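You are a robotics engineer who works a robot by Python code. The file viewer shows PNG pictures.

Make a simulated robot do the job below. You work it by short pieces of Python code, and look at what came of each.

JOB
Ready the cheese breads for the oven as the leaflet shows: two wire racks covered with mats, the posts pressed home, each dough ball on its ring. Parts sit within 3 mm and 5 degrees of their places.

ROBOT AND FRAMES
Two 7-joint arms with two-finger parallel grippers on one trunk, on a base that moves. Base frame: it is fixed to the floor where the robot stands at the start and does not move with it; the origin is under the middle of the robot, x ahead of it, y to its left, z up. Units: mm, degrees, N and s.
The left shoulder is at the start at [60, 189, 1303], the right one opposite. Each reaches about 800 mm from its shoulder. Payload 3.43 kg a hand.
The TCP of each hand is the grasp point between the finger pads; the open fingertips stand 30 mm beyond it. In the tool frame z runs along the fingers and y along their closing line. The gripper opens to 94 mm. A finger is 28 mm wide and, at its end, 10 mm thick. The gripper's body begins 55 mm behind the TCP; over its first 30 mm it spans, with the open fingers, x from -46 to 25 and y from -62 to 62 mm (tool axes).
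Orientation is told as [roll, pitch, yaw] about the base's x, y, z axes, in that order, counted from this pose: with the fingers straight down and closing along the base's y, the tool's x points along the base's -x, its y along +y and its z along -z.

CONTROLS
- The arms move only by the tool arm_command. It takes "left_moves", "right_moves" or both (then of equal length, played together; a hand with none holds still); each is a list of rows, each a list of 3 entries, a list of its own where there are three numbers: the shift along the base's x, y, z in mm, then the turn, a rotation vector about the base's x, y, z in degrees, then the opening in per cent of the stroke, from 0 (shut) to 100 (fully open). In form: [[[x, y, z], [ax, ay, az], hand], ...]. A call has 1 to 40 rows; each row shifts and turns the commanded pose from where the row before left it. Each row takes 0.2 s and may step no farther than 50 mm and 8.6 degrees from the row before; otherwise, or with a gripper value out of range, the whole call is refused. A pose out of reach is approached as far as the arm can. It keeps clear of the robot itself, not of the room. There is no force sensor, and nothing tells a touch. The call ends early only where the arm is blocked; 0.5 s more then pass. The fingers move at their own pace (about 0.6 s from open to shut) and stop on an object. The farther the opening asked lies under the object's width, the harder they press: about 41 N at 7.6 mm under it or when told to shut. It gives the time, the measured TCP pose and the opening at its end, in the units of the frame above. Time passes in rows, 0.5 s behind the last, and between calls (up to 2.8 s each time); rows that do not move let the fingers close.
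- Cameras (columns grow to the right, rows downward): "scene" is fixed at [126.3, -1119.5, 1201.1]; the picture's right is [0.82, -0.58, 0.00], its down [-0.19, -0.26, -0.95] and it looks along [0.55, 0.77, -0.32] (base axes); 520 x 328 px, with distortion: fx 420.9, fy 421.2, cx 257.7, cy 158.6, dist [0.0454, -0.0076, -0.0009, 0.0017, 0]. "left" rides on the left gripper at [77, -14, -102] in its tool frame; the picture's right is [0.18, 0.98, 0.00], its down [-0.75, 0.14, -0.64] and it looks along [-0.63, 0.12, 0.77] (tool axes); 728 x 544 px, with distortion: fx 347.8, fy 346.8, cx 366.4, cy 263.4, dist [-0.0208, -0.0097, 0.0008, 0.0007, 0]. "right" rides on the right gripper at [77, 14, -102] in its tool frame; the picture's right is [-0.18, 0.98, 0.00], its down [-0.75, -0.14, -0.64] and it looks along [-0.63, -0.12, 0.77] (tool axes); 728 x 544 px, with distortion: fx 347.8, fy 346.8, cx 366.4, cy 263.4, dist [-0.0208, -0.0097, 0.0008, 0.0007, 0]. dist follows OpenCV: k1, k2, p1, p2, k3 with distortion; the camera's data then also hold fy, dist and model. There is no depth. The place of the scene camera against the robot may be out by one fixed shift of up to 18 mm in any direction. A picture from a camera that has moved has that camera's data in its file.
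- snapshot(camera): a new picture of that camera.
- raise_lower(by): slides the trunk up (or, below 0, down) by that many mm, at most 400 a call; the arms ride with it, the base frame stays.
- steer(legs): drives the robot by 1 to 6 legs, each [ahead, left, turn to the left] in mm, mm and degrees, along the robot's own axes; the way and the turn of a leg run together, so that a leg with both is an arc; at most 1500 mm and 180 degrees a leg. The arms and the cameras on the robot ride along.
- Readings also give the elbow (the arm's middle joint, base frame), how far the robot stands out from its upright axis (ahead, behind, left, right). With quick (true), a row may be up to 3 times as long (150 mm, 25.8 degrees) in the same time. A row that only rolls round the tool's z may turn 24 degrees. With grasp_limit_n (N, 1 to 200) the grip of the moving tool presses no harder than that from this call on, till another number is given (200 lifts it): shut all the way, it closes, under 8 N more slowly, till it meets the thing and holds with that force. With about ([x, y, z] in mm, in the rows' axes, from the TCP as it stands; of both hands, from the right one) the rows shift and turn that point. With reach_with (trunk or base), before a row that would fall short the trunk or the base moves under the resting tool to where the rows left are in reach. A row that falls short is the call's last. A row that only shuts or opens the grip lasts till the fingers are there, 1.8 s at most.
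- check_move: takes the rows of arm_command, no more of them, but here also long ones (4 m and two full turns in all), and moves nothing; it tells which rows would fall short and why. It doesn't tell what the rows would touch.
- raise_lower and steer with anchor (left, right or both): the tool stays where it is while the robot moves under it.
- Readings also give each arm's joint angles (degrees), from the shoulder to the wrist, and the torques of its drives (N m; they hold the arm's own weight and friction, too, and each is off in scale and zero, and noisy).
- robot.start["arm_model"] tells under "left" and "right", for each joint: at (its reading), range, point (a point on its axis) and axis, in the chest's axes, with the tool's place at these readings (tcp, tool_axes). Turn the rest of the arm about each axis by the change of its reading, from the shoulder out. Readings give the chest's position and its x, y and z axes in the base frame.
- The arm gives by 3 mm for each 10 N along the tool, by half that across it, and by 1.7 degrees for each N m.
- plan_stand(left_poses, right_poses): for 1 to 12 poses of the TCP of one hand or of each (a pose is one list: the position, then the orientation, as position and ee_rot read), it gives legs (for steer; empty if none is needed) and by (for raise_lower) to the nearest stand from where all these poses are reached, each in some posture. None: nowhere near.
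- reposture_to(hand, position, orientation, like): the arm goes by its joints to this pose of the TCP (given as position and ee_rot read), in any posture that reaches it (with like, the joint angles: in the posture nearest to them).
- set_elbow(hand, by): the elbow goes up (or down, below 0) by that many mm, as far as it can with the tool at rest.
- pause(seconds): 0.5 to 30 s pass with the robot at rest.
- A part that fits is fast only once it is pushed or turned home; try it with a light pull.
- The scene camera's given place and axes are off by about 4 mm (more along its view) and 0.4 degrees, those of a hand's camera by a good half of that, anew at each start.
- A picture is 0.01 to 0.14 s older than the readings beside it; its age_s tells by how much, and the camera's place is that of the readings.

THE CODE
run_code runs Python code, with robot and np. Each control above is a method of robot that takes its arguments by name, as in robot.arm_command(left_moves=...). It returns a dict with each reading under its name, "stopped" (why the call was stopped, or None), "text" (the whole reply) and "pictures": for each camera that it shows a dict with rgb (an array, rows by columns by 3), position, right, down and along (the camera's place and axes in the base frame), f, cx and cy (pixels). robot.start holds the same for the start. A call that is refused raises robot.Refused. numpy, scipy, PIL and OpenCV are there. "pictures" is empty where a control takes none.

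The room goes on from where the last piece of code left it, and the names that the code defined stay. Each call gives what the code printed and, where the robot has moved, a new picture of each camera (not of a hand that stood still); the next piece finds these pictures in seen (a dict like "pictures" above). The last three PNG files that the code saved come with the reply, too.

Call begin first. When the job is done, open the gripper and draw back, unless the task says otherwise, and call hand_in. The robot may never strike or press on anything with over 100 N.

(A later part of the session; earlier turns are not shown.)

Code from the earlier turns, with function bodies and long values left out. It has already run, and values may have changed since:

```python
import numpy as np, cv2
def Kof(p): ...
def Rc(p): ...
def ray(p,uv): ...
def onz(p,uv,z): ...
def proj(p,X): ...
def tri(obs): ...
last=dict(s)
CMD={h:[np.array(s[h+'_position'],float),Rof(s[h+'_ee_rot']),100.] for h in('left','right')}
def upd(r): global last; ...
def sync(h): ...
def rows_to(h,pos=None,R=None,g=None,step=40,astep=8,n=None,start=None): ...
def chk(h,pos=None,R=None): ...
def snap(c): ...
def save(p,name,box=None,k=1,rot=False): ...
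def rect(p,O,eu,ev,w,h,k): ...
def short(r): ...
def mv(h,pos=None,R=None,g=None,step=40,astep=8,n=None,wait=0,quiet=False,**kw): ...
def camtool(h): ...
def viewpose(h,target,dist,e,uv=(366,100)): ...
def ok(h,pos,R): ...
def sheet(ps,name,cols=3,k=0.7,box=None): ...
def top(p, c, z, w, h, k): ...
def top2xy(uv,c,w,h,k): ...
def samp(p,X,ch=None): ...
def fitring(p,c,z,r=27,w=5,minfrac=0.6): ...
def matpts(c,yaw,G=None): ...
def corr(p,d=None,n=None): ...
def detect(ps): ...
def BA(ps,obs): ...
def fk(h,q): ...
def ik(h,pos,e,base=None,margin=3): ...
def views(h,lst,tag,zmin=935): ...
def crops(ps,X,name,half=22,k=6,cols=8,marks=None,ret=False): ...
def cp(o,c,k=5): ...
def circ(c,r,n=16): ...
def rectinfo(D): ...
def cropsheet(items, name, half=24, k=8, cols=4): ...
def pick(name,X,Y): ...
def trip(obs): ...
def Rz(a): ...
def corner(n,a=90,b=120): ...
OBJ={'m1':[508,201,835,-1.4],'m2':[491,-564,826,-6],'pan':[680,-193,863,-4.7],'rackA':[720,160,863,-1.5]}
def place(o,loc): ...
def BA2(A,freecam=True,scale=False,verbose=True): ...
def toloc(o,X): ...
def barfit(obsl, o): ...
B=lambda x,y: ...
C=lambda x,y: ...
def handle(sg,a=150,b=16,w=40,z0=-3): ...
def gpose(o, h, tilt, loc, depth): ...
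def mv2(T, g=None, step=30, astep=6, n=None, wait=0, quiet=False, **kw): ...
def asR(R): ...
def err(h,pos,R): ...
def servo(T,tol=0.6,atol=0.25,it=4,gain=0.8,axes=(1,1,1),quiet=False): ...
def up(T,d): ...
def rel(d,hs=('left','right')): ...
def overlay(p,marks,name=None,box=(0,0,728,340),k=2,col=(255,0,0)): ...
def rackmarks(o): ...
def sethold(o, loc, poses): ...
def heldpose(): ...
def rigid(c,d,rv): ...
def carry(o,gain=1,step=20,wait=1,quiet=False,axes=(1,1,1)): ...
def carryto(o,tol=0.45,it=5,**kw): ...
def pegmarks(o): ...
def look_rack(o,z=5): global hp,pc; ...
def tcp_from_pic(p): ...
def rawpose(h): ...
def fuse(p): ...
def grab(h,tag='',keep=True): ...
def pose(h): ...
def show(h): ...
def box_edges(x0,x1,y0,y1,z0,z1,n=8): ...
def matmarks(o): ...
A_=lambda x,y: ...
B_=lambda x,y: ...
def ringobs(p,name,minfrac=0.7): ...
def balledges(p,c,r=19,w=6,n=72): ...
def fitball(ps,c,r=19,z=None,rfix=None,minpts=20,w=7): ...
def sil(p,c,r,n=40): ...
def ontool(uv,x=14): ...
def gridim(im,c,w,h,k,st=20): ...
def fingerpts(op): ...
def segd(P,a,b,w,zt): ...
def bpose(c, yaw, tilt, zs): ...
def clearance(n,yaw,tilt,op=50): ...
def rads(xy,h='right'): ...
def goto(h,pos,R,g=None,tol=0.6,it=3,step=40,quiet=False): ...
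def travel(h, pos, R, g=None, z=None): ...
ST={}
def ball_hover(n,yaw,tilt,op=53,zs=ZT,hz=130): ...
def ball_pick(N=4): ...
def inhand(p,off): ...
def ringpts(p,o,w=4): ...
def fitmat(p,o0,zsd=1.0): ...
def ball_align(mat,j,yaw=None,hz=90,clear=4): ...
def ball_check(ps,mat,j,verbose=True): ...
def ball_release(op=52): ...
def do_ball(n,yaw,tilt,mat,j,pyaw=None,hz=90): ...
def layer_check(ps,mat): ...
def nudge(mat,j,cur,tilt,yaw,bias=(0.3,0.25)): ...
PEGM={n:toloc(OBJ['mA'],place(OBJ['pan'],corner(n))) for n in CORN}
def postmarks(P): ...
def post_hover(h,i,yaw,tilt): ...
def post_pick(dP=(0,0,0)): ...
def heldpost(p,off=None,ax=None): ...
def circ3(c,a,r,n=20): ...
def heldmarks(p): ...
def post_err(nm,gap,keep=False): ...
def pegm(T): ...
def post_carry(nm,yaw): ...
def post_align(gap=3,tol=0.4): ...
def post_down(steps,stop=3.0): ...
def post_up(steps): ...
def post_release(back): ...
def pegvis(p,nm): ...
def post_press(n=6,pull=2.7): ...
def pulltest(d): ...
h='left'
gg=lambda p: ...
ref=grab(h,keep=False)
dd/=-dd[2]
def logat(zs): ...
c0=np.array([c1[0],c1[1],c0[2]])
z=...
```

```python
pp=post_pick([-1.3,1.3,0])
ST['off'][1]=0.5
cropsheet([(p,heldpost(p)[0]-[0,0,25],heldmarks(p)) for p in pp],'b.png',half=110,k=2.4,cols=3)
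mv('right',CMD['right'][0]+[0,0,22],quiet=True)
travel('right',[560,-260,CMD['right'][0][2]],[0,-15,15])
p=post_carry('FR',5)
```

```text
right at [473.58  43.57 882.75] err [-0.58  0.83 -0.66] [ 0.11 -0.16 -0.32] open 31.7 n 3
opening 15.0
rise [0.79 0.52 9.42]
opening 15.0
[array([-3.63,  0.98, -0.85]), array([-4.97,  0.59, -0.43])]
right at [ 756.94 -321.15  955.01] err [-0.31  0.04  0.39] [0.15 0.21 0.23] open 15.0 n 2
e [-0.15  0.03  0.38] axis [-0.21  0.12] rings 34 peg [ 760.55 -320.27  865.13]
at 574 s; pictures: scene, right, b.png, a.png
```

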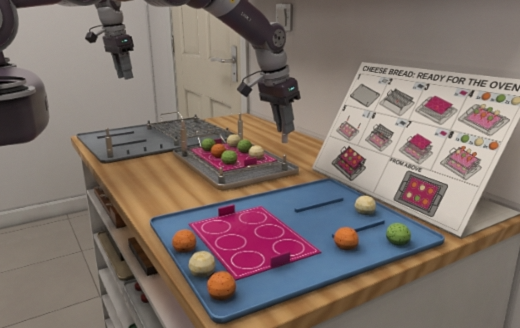

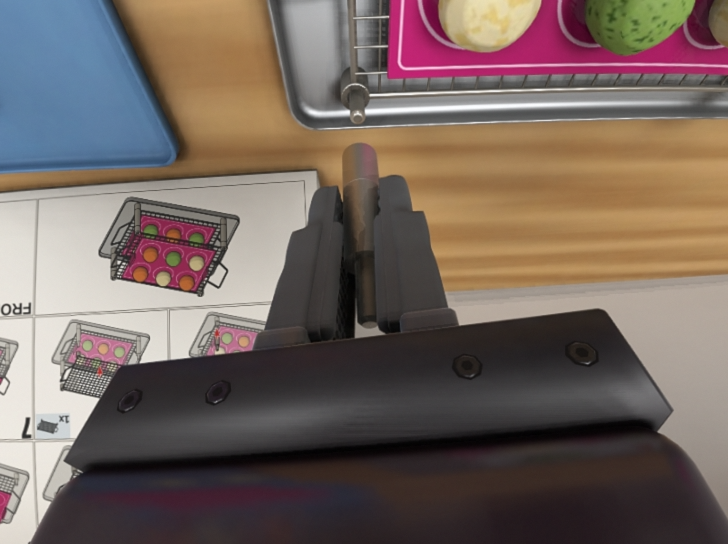

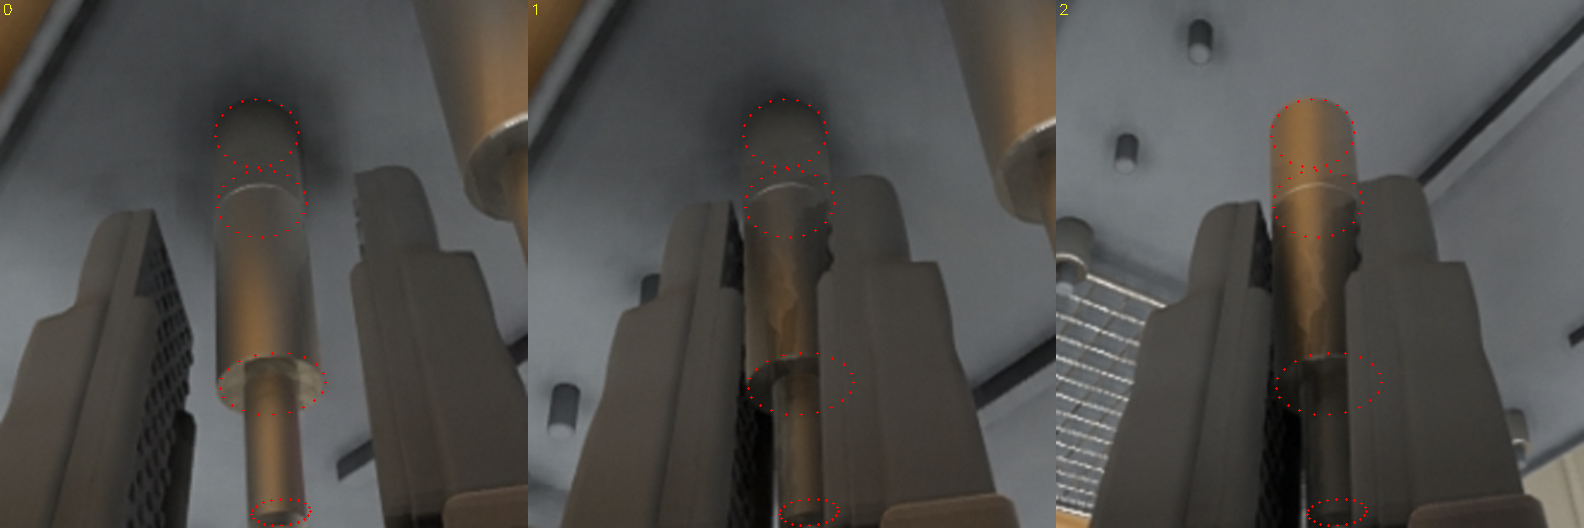

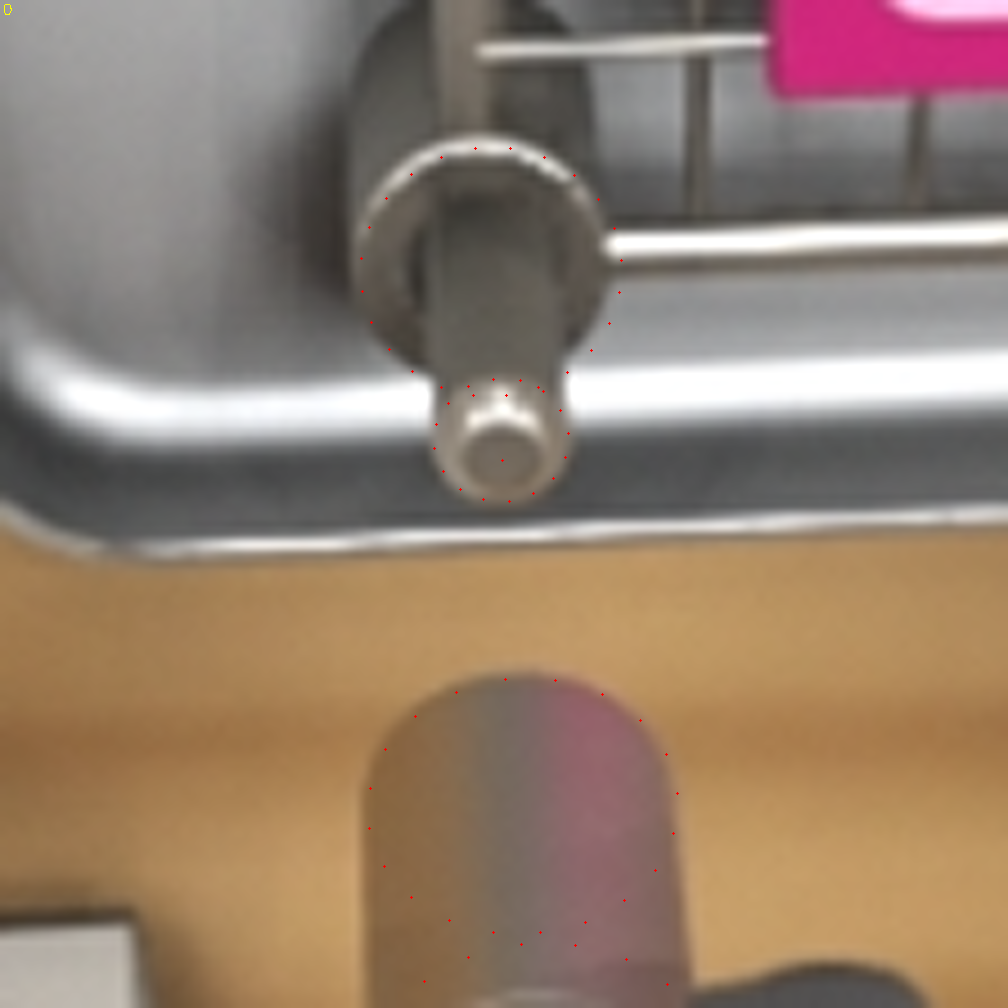

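```python
ST['dpeg']=np.array([0.2,0.2,0])
e=post_align(tol=0.55)
if np.linalg.norm(e[:2])<1.0:
    p=post_down([4,3,4,4,4])
    h='right'; ref=grab(h,keep=False); c0=CMD[h][0].copy()
    R=ST['R2']; Cm=R@np.diag([.15,.15,.3])@R.T; dd=Cm@[0,0,-1.]; dd/=-dd[2]
    c0=c0+[0,0,post_err('FR',-20)[0][2]]
    logat([2,1,0,-1,-2,-3,-4,-6,-8,-10])
```

```text
e [  0.05   0.23 -28.62] [-0.21  0.12]
 e [ 0.04 -0.19 -0.71] [-0.26  0.2 ]
 cmd 4.0 to go 18.8 lag -0.9 xy [ 1.17 -1.15] [-0.2   0.15] [0.14, -19.23, -10.61, -4.91]
 cmd 7.0 to go 16.2 lag -0.5 xy [-0.3   0.72] [-0.32  0.2 ] [0.12, -16.97, -9.42, -3.87]
 cmd 11.0 to go 12.3 lag -0.4 xy [-1.88  1.07] [-0.35  0.15] [-0.04, -17.69, -10.4, -4.53]
 cmd 15.0 to go 7.9 lag -0.8 xy [ 0.04 -0.78] [-0.38  0.1 ] [0.03, -17.83, -10.22, -4.69]
 cmd 19.0 to go 4.1 lag -0.6 xy [-0.14 -0.  ] [-0.33  0.1 ] [0.28, -18.85, -9.95, -4.11]
  2.0 [0.77 1.19] [-0.06, -17.3, -9.96, -4.29]
  1.0 [1.5  3.63] [-0.1, -17.82, -10.18, -4.67]
  0.0 [1.15 4.39] [0.06, -17.47, -9.92, -4.35]
 -1.0 [1.46 5.8 ] [-0.12, -17.64, -10.01, -4.19]
 -2.0 [1.74 6.56] [-0.05, -16.66, -9.76, -4.06]
 -3.0 [1.67 6.71] [0.01, -15.87, -8.91, -3.69]
 -4.0 [1.74 6.56] [-0.17, -15.03, -8.48, -3.24]
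 -6.0 [1.77 6.6 ] [-0.27, -13.01, -6.77, -2.36]
 -8.0 [1.81 5.98] [0.47, -11.22, -5.13, -1.16]
-10.0 [1.62 5.48] [-0.31, -9.44, -4.7, -1.19]
at 583 s; pictures: scene, right, a.png
```

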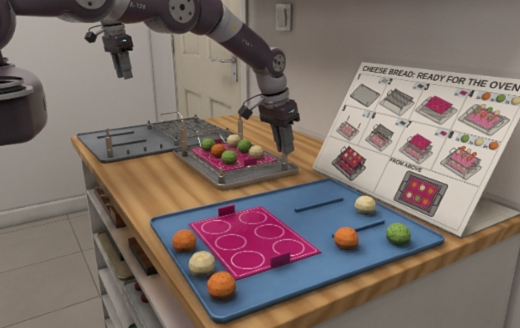

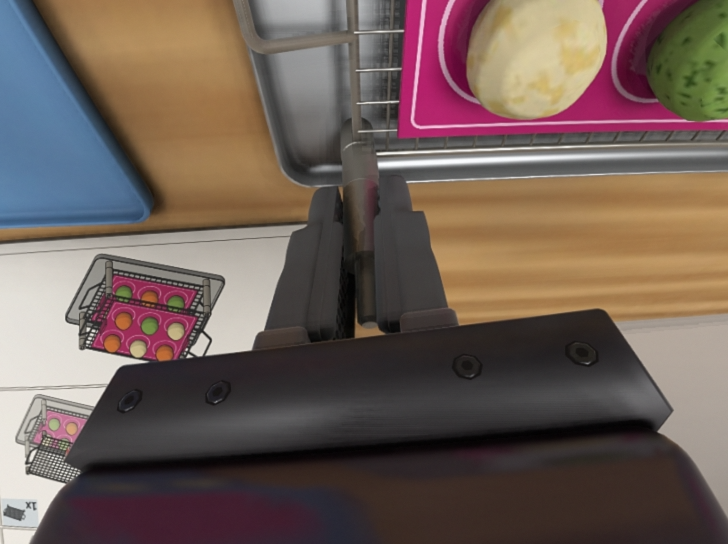

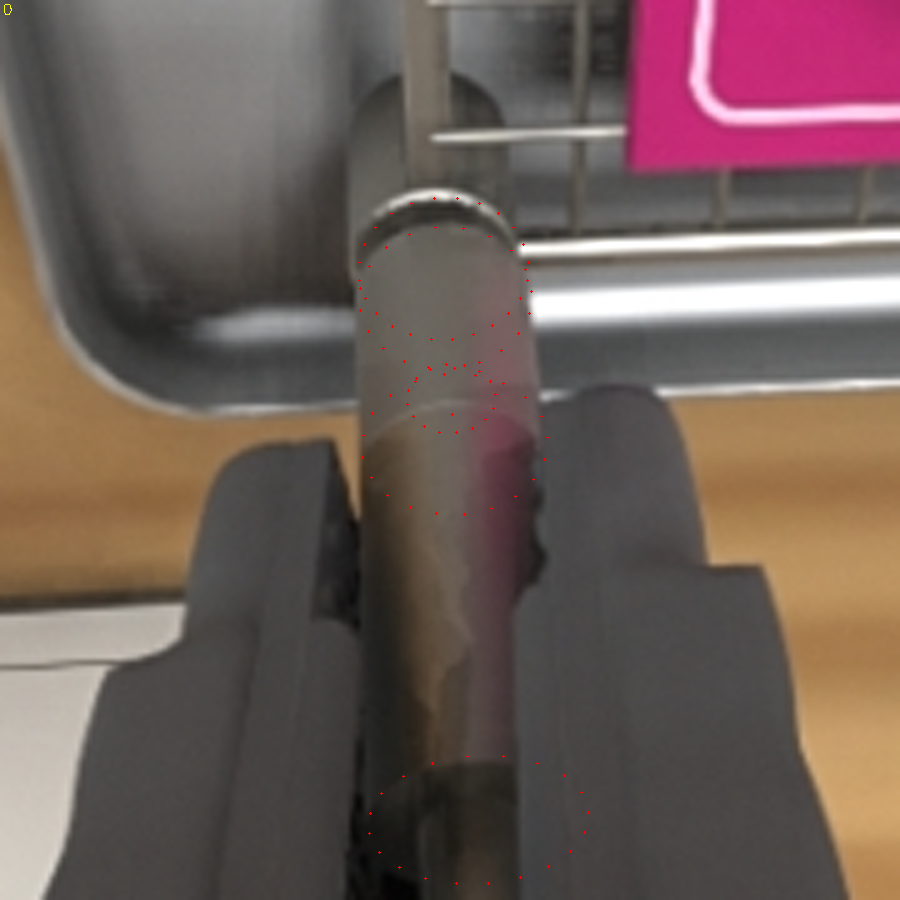

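```python
logat([-6,-3,-1.7,-1,-0.4,0.2,0.7])
```

```text
-6.0 [1.61 5.47] [-0.37, -11.78, -6.07, -1.67]
 -3.0 [1.63 5.11] [-0.21, -15.6, -7.59, -2.59]
 -1.7 [1.61 5.09] [0.11, -17.8, -9.12, -3.3]
 -1.0 [1.64 5.08] [0.01, -17.43, -9.35, -3.7]
 -0.4 [1.67 5.14] [-0.7, -18.38, -9.74, -3.94]
  0.2 [1.74 5.24] [0.24, -19.8, -10.47, -4.39]
  0.7 [1.67 5.91] [-1.32, -17.75, -10.49, -4.31]
at 587 s; pictures: scene
```

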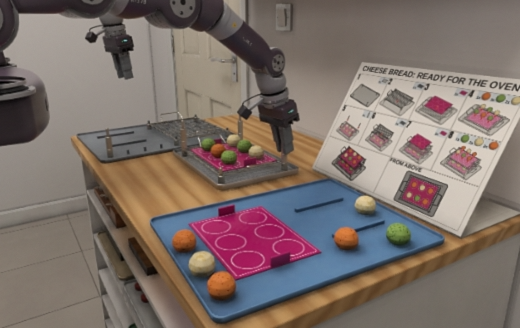

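```python
ref=grab(h,keep=False); logat([1.1,1.5]); pC=grab(h,keep=False)
T=place(OBJ['mA'],PEGM['FR'])
sheet([q['rgb'][100:200,310:410] for q in(ref,pC)],'a.png',cols=2,k=7)
```

```text
1.1 [-1.06 -1.53] [-1.05, -18.27, -10.65, -4.74]
  1.5 [-1.38 -2.39] [-0.53, -18.73, -9.92, -4.54]
at 588 s; pictures: scene, a.png
```

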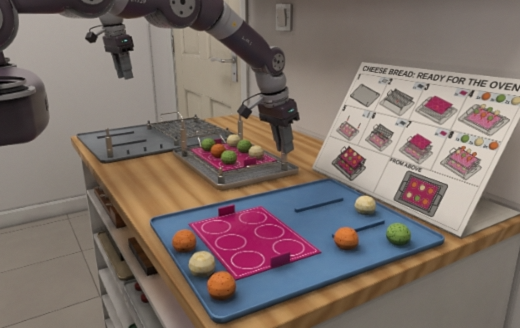

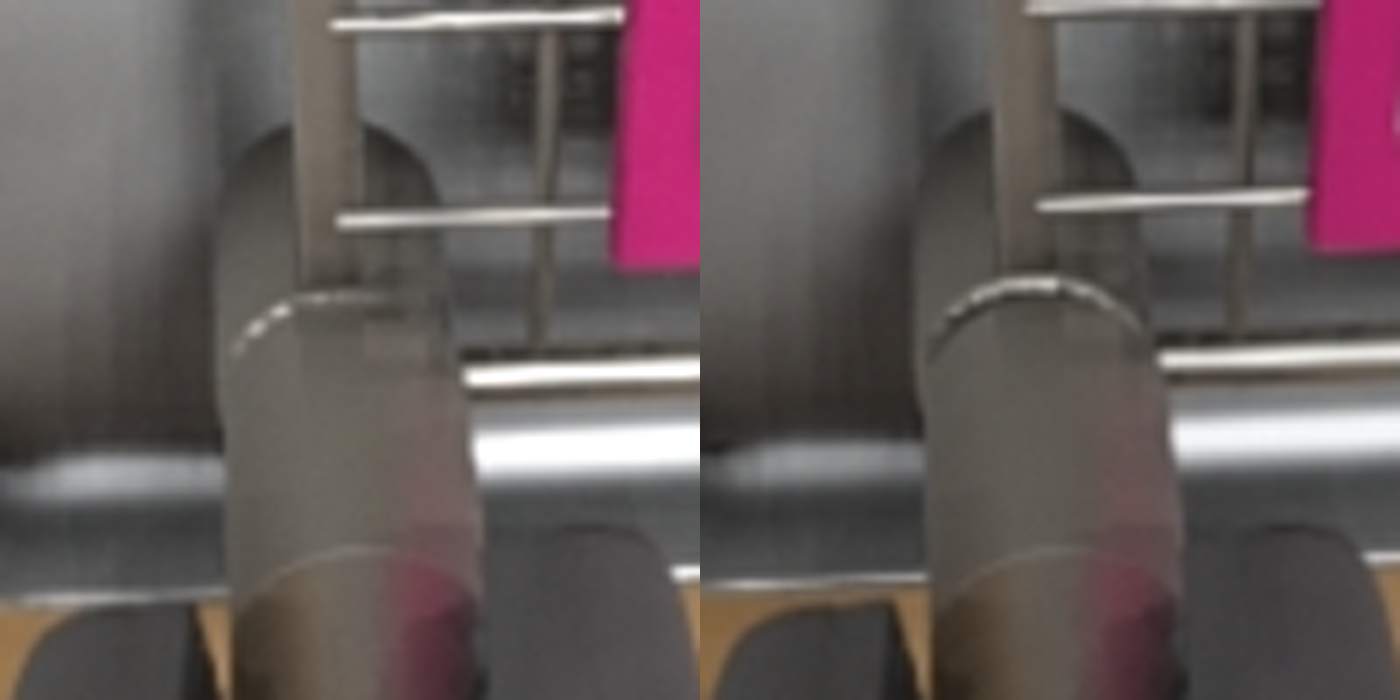

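```python
def gray(p,b): return cv2.cvtColor(p['rgb'][b[1]:b[3],b[0]:b[2]],cv2.COLOR_RGB2GRAY).astype('f4')
def softpull(h,N,lift=7,name='a.png'):
    c=CMD[h][0].copy()
    mv(h,g=24,n=1,wait=1,quiet=True)
    mv(h,g=0,n=1,quiet=True,grasp_limit_n=N); mv(h,n=1,wait=3,quiet=True)
    p0=grab(h,keep=False); o0=last[h+'_opening']
    mv(h,c+[0,0,lift],step=1.5,wait=2,quiet=True); p1=grab(h,keep=False)
    print('N',N,'opening',o0,last[h+'_opening'],'hand rose',(tcp_from_pic(p1)[0]-tcp_from_pic(p0)[0]),last[h+'_joint torques'][:4])
    b=(310,95,420,335) 
    return c,[p0['rgb'][b[1]:b[3],b[0]:b[2]],p1['rgb'][b[1]:b[3],b[0]:b[2]]]
logat([-1.0])
c,ims=softpull('right',1.0)
sheet(ims,'a.png',cols=2,k=4)
```

```text
-1.0 [-0.24 -0.18] [-0.43, -19.3, -10.43, -4.62]
N 1.0 opening 15.6 15.6 hand rose [-0.06  0.14  5.27] [-0.85, -18.73, -10.84, -4.87]
at 594 s; pictures: scene, right, a.png
```

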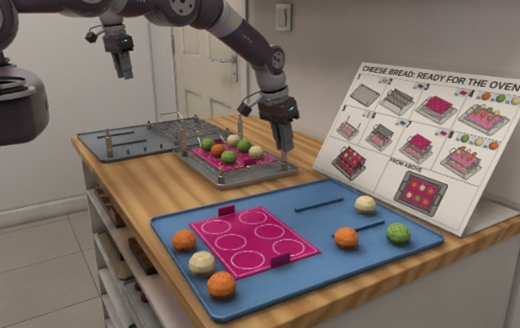

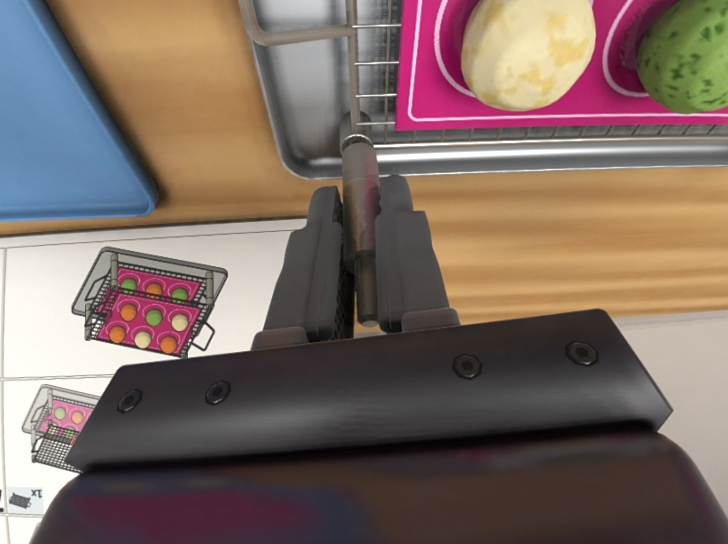

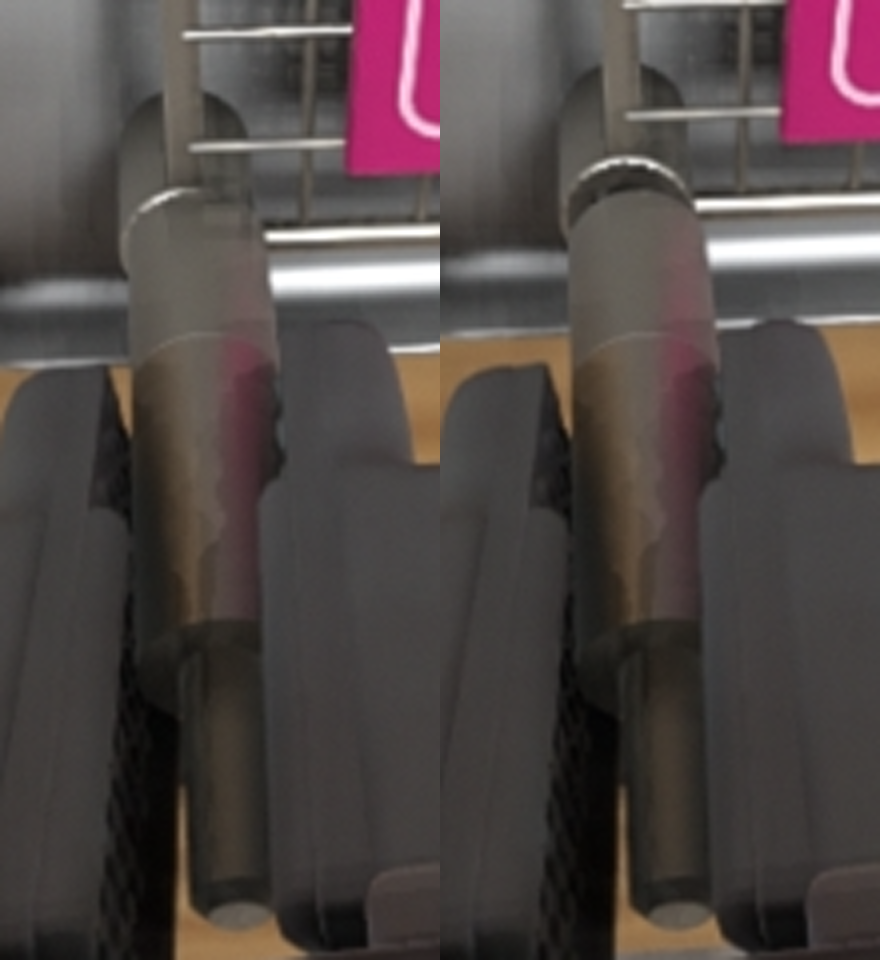

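```python
mv(h,n=1,wait=2,quiet=True,grasp_limit_n=200); print(last[h+'_opening'])
mv(h,c0+[0,0,24],step=4,wait=2,quiet=True); print(post_err('FR',-20)[:2])
mv(h,c0+[0,0,16],step=3,wait=1,quiet=True); print(post_err('FR',-20)[:2])
mv(h,c0+[0,0,0.5],step=3,wait=1,quiet=True); print(post_err('FR',-20)[:2])
ref=grab(h,keep=False); dd=np.array([0,0,-1.])
logat([0,-1,-2,-3,-4,-5,-6,-7.5,-9,-6,-3,-1.5])
```

```text
14.8
(array([  0.23,   0.03, -24.39]), array([-0.  ,  0.01,  1.  ]))
(array([ -0.53,   0.62, -15.68]), array([-0.  ,  0.01,  1.  ]))
(array([0.84, 0.26, 0.28]), array([-0.  ,  0.01,  1.  ]))
  0.0 [-0.63 -0.27] [-1.07, -18.87, -10.19, -4.88]
 -1.0 [0.14 1.13] [-1.49, -18.54, -10.45, -5.0]
 -2.0 [0.16 1.19] [-1.99, -16.61, -9.55, -4.66]
 -3.0 [0.02 0.92] [-1.06, -16.2, -9.22, -4.19]
 -4.0 [0.14 1.11] [-0.68, -15.11, -7.88, -2.95]
 -5.0 [-0.4   0.65] [-1.93, -14.36, -7.4, -2.63]
 -6.0 [-0.41  0.62] [-1.36, -14.22, -7.04, -2.86]
 -7.5 [-0.08  0.31] [-2.51, -11.83, -6.13, -2.15]
 -9.0 [-0.09  0.31] [-2.09, -9.79, -4.98, -1.38]
 -6.0 [-0.11  0.22] [-2.02, -13.47, -6.8, -2.43]
 -3.0 [0.57 0.02] [-1.26, -15.87, -8.47, -3.08]
 -1.5 [ 0.7  -0.04] [-1.45, -16.96, -9.73, -3.91]
at 605 s; pictures: scene, right
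```

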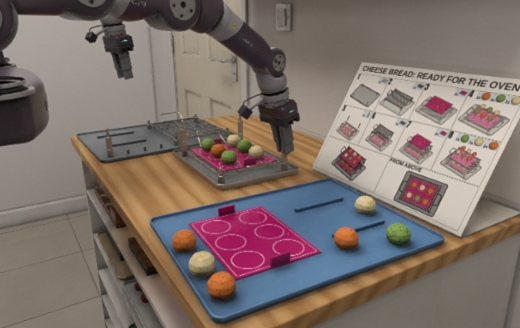

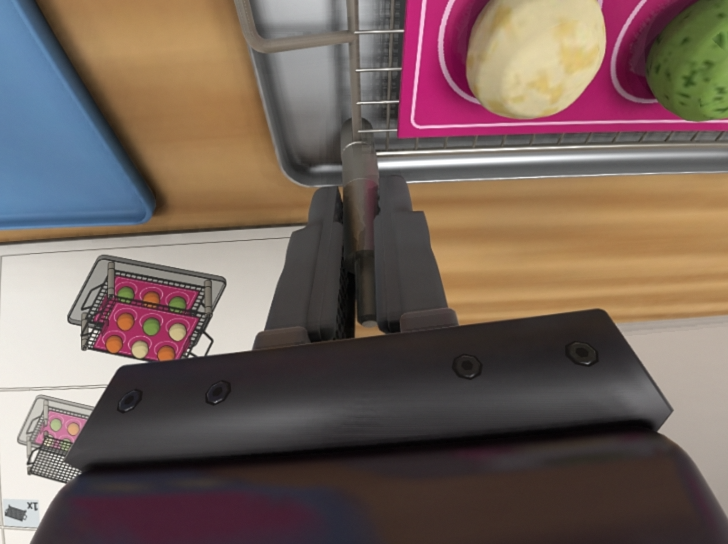

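```python
logat([-0.7])
c,ims=softpull('right',1.0)
sheet(ims,'a.png',cols=2,k=4)
```

```text
-0.7 [ 0.68 -0.05] [-1.66, -17.96, -10.04, -4.61]
N 1.0 opening 15.6 15.9 hand rose [-0.93 -1.09  5.85] [-1.18, -20.02, -12.65, -6.18]
at 610 s; pictures: scene, right, a.png
```

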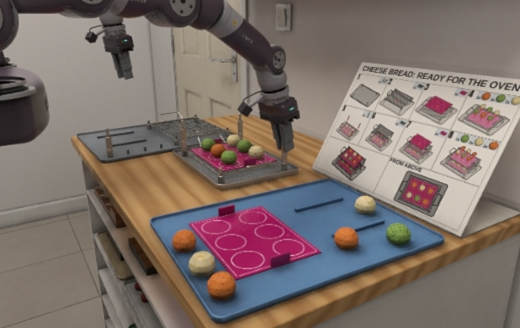

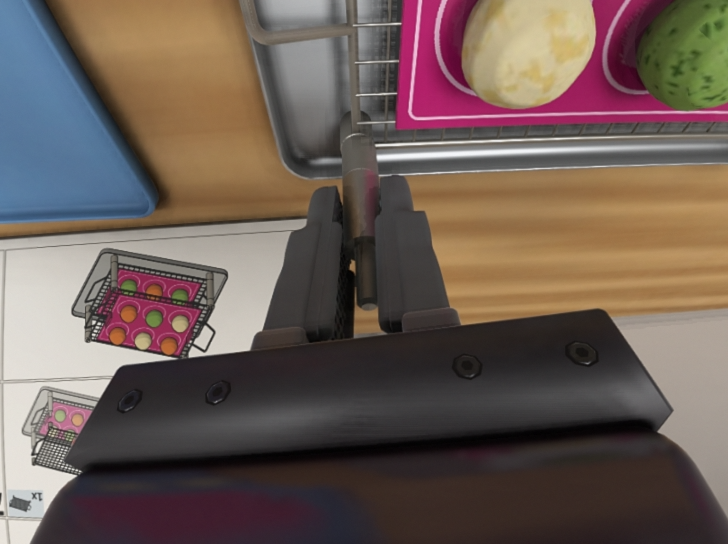

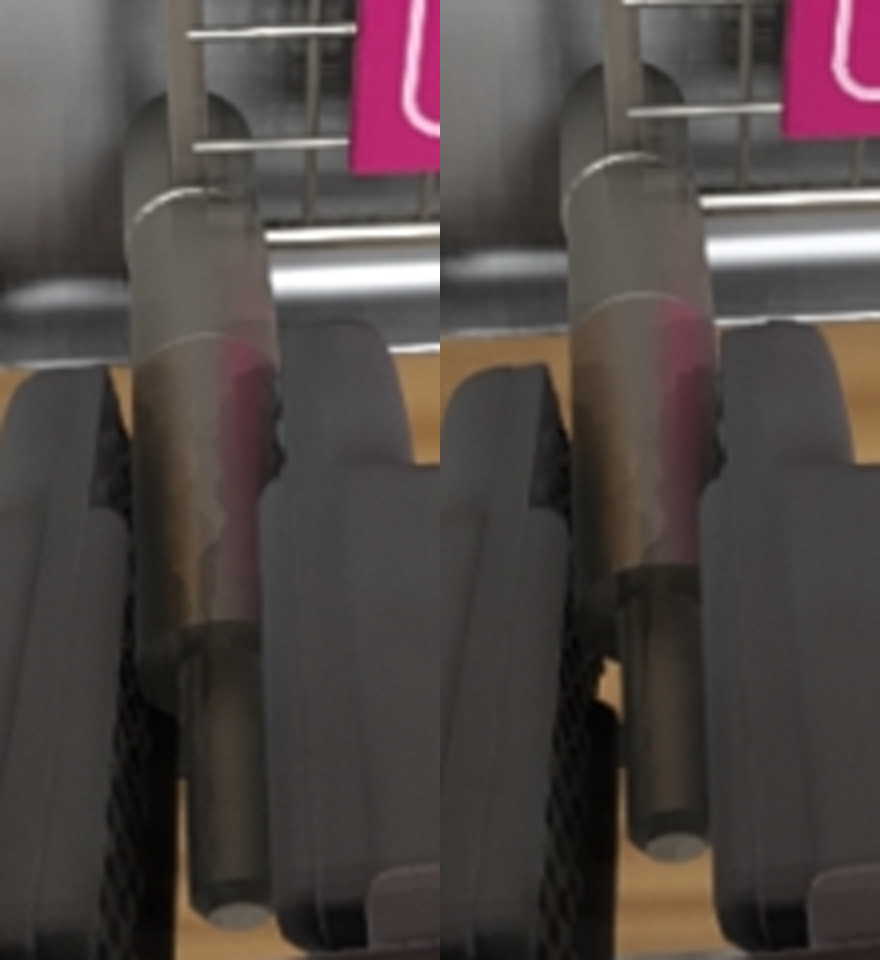

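```python
mv(h,g=34,n=1,wait=2,quiet=True)
mv(h,CMD[h][0]+[0,0,56],step=10,quiet=True); mv(h,CMD[h][0]+[0,0,45],wait=1,quiet=True)
p=grab(h,'postdone'); T,nn,m=pegvis(p,'FR'); cropsheet([(p,T+[0,0,15],postmarks(T+[0,0,40]))],'b.png',half=64,k=6)
travel('right',[520,-200,1005],[0,-8,25])
pv=post_hover('right',0,50,-4)
```

```text
right at [426.13  45.5  949.21] err [-0.37 -0.14 -0.74] [-0.16  0.02 -0.01] open 32.0 n 1
at 619 s; pictures: scene, right, b.png, a.png
```

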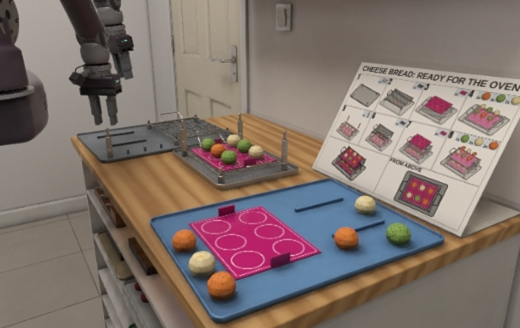

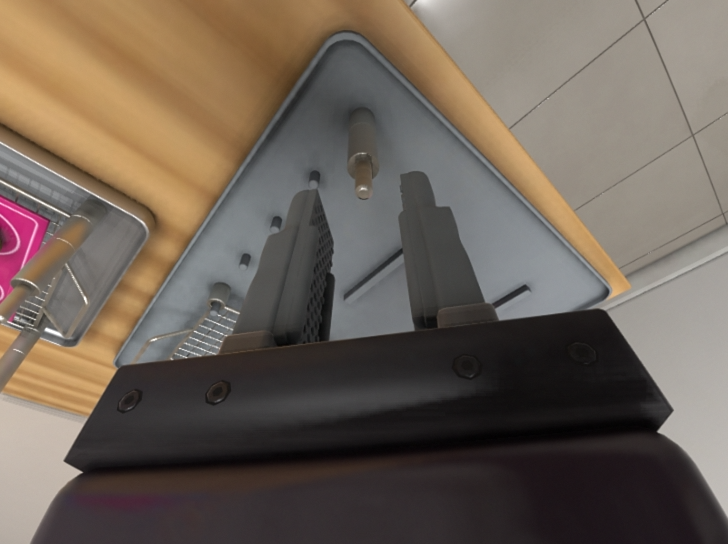

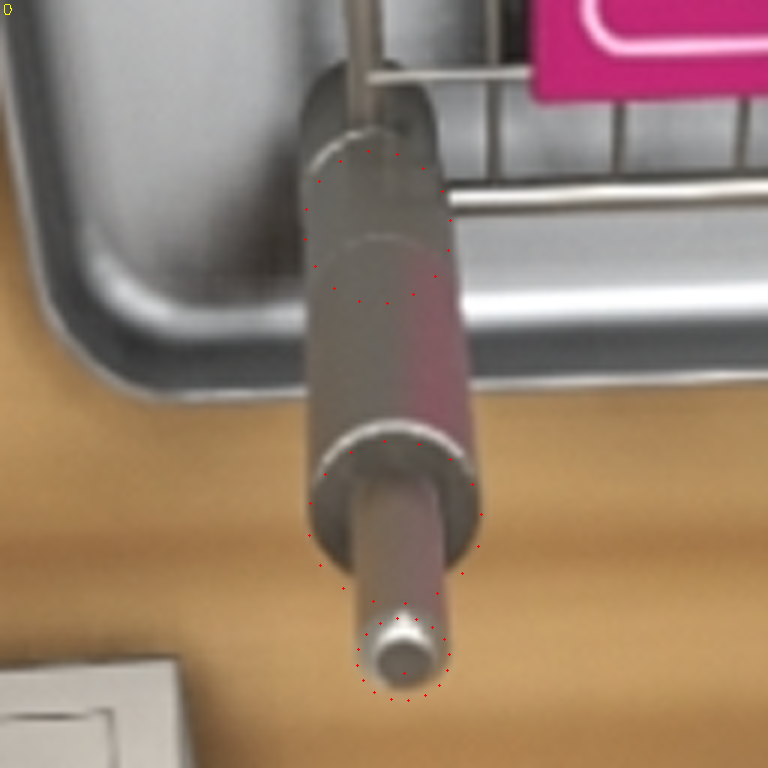

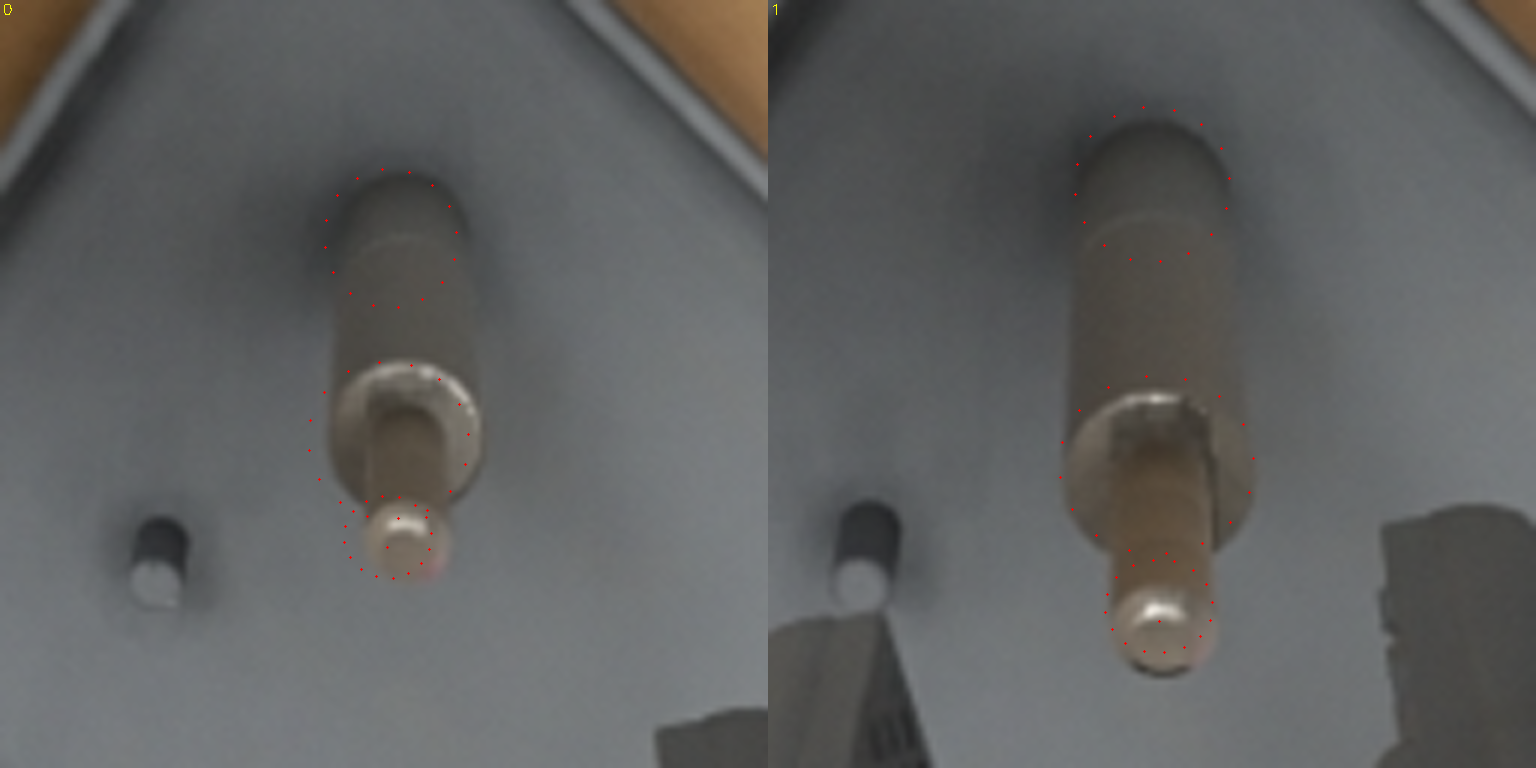

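```python
pp=post_pick([-0.4,1.1,0])
ST['off'][1]=0.4
cropsheet([(p,heldpost(p)[0]-[0,0,25],heldmarks(p)) for p in pp],'b.png',half=110,k=2.4,cols=3)
p=post_carry('NR',0)
```

```text
right at [425.42  46.12 882.71] err [-0.06  0.34 -0.24] [-0.17 -0.01  0.07] open 32.0 n 0
opening 15.0
rise [-0.81  1.58  9.91]
opening 14.5
[array([-1.19,  0.27, -1.71]), array([-0.61,  0.27, -1.18])]
right at [ 579.93 -304.93  955.67] err [ 0.46 -0.67 -0.04] [ 0.07  0.26 -0.06] open 14.5 n 1
e [-0.69 -0.93 -0.01] axis [-0.26  0.06] rings 241 peg [ 580.2  -305.25  865.08]
at 633 s; pictures: scene, right, b.png, a.png
```

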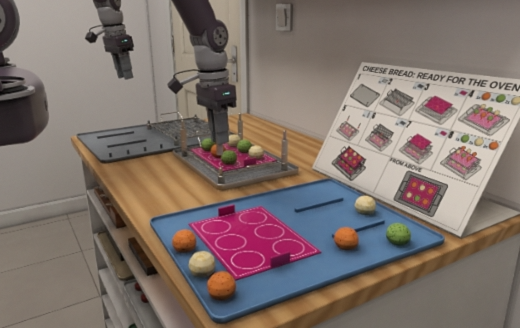

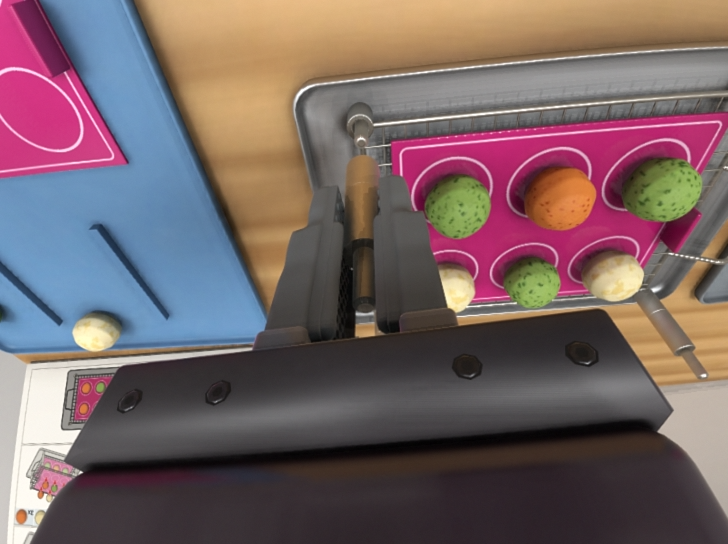

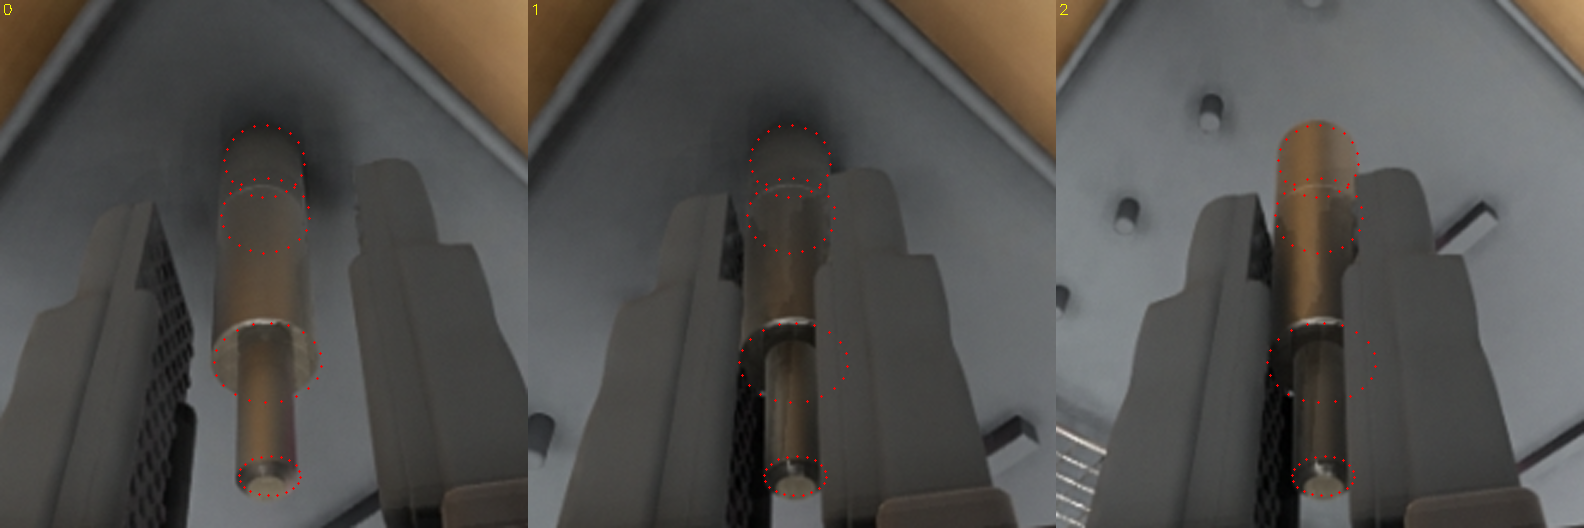

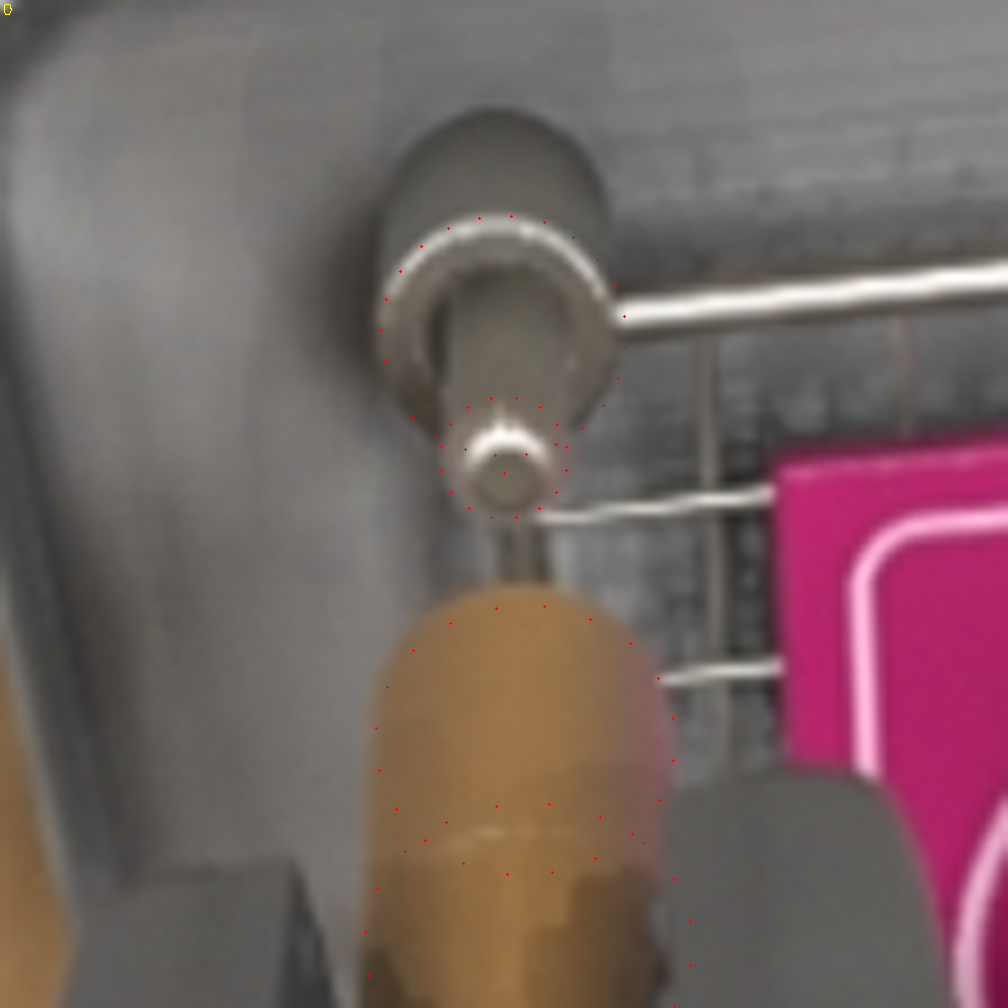

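```python
ST['dpeg']=np.array([1.3,0.2,0])
e=post_align(tol=0.4)
if np.linalg.norm(e[:2])<0.9:
    p=post_down([4,3,4,4,4])
    h='right'; c0=CMD[h][0]+[0,0,post_err('NR',-20)[0][2]]; dd=np.array([0.03,0,-1.])
    mv(h,c0+[0,0,1],n=1,wait=1,quiet=True); ref=grab(h,keep=False)
    logat([0,-1,-2,-3,-4,-5.5,-7,-4,-2,-1])
    print(post_err('NR',-20)[0])
```

```text
e [  0.61  -0.73 -29.01] [-0.26  0.06]
 e [ 0.61 -0.36  0.97] [-0.24  0.08]
 e [0.07 0.29 0.23] [-0.3 -0. ]
 cmd 4.0 to go 19.1 lag 0.3 xy [-0.14 -0.45] [-0.42  0.1 ] [-0.6, -14.4, -9.33, -2.75]
 cmd 7.0 to go 16.2 lag 0.4 xy [-0.38 -0.34] [-0.24  0.08] [-0.39, -15.08, -8.99, -3.26]
 cmd 11.0 to go 12.0 lag 0.2 xy [ 0.13 -0.37] [-0.32  0.16] [-0.46, -14.64, -8.78, -3.11]
 cmd 15.0 to go 8.0 lag 0.3 xy [-0.6   0.37] [-0.35 -0.  ] [0.04, -14.43, -8.96, -2.78]
 cmd 19.0 to go 3.4 lag -0.4 xy [-0.33  0.29] [-0.41  0.08] [0.06, -14.66, -8.76, -2.86]
  0.0 [0.21 0.69] [0.09, -15.17, -9.86, -3.88]
 -1.0 [0.12 1.18] [0.32, -15.2, -9.98, -3.94]
 -2.0 [0.11 1.17] [-0.07, -14.18, -9.31, -3.08]
 -3.0 [0.07 1.13] [0.65, -12.76, -8.03, -2.96]
 -4.0 [0.11 1.15] [-0.18, -11.91, -7.56, -2.69]
 -5.5 [0.11 1.13] [-0.89, -10.44, -5.53, -1.01]
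 -7.0 [0.07 1.09] [-0.78, -9.62, -5.85, -2.0]
 -4.0 [0.09 1.11] [-1.59, -12.18, -6.92, -2.54]
 -2.0 [0.1  1.11] [-1.38, -14.12, -8.04, -2.53]
 -1.0 [0.1 1.1] [-0.93, -14.32, -8.47, -2.17]
[-0.18 -0.07  0.11]
at 644 s; pictures: scene, right, a.png
```

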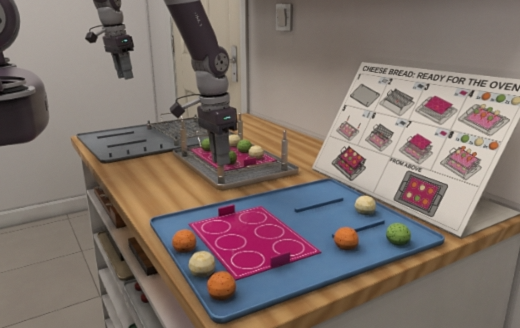

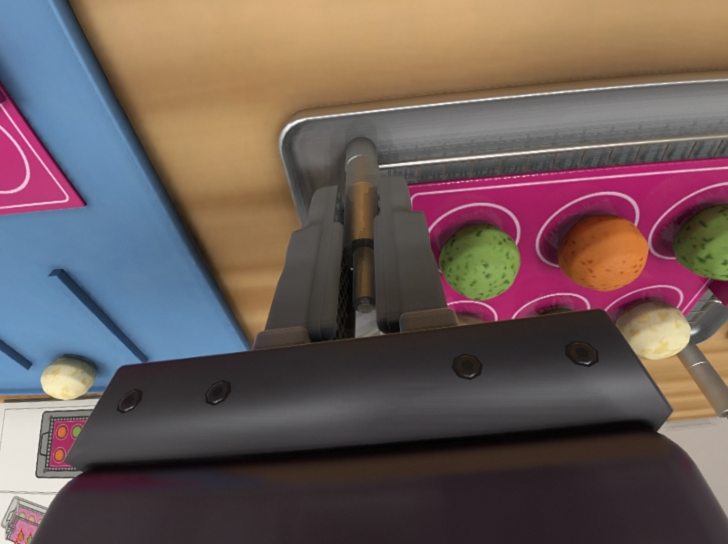

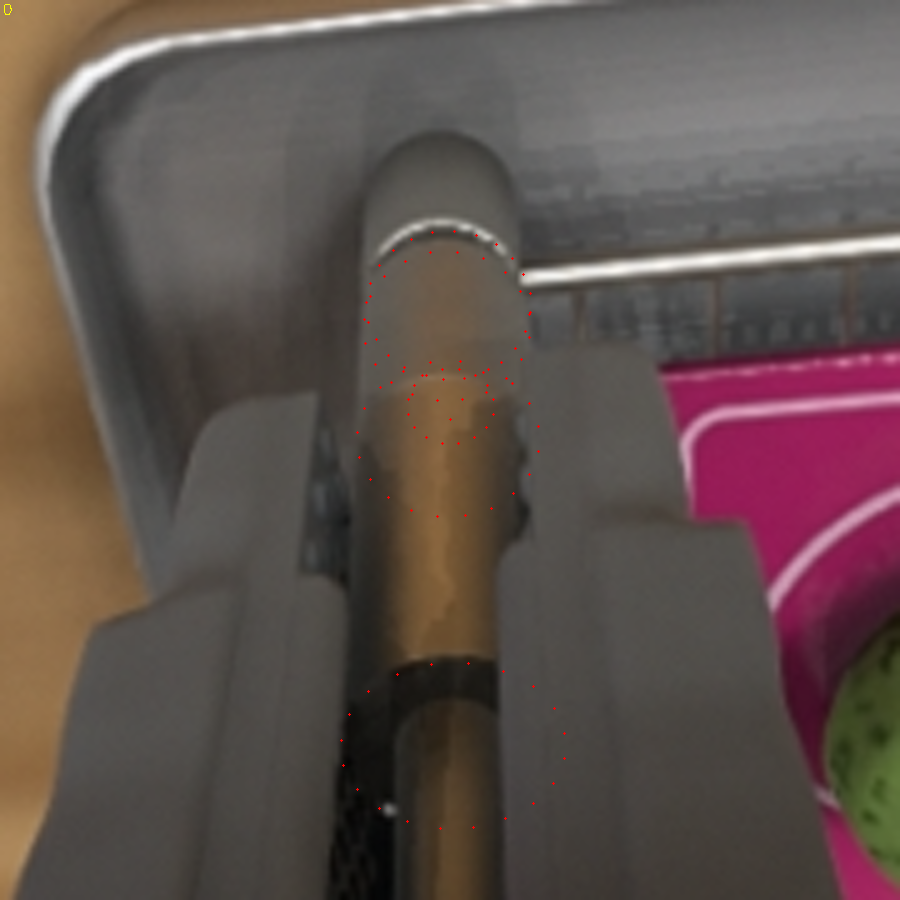

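```python
c,ims=softpull('right',1.0)
sheet(ims,'a.png',cols=2,k=4)
```

```text
N 1.0 opening 15.7 15.6 hand rose [1.02 0.36 8.21] [-0.29, -14.4, -9.27, -3.37]
at 653 s; pictures: scene, right, a.png
```

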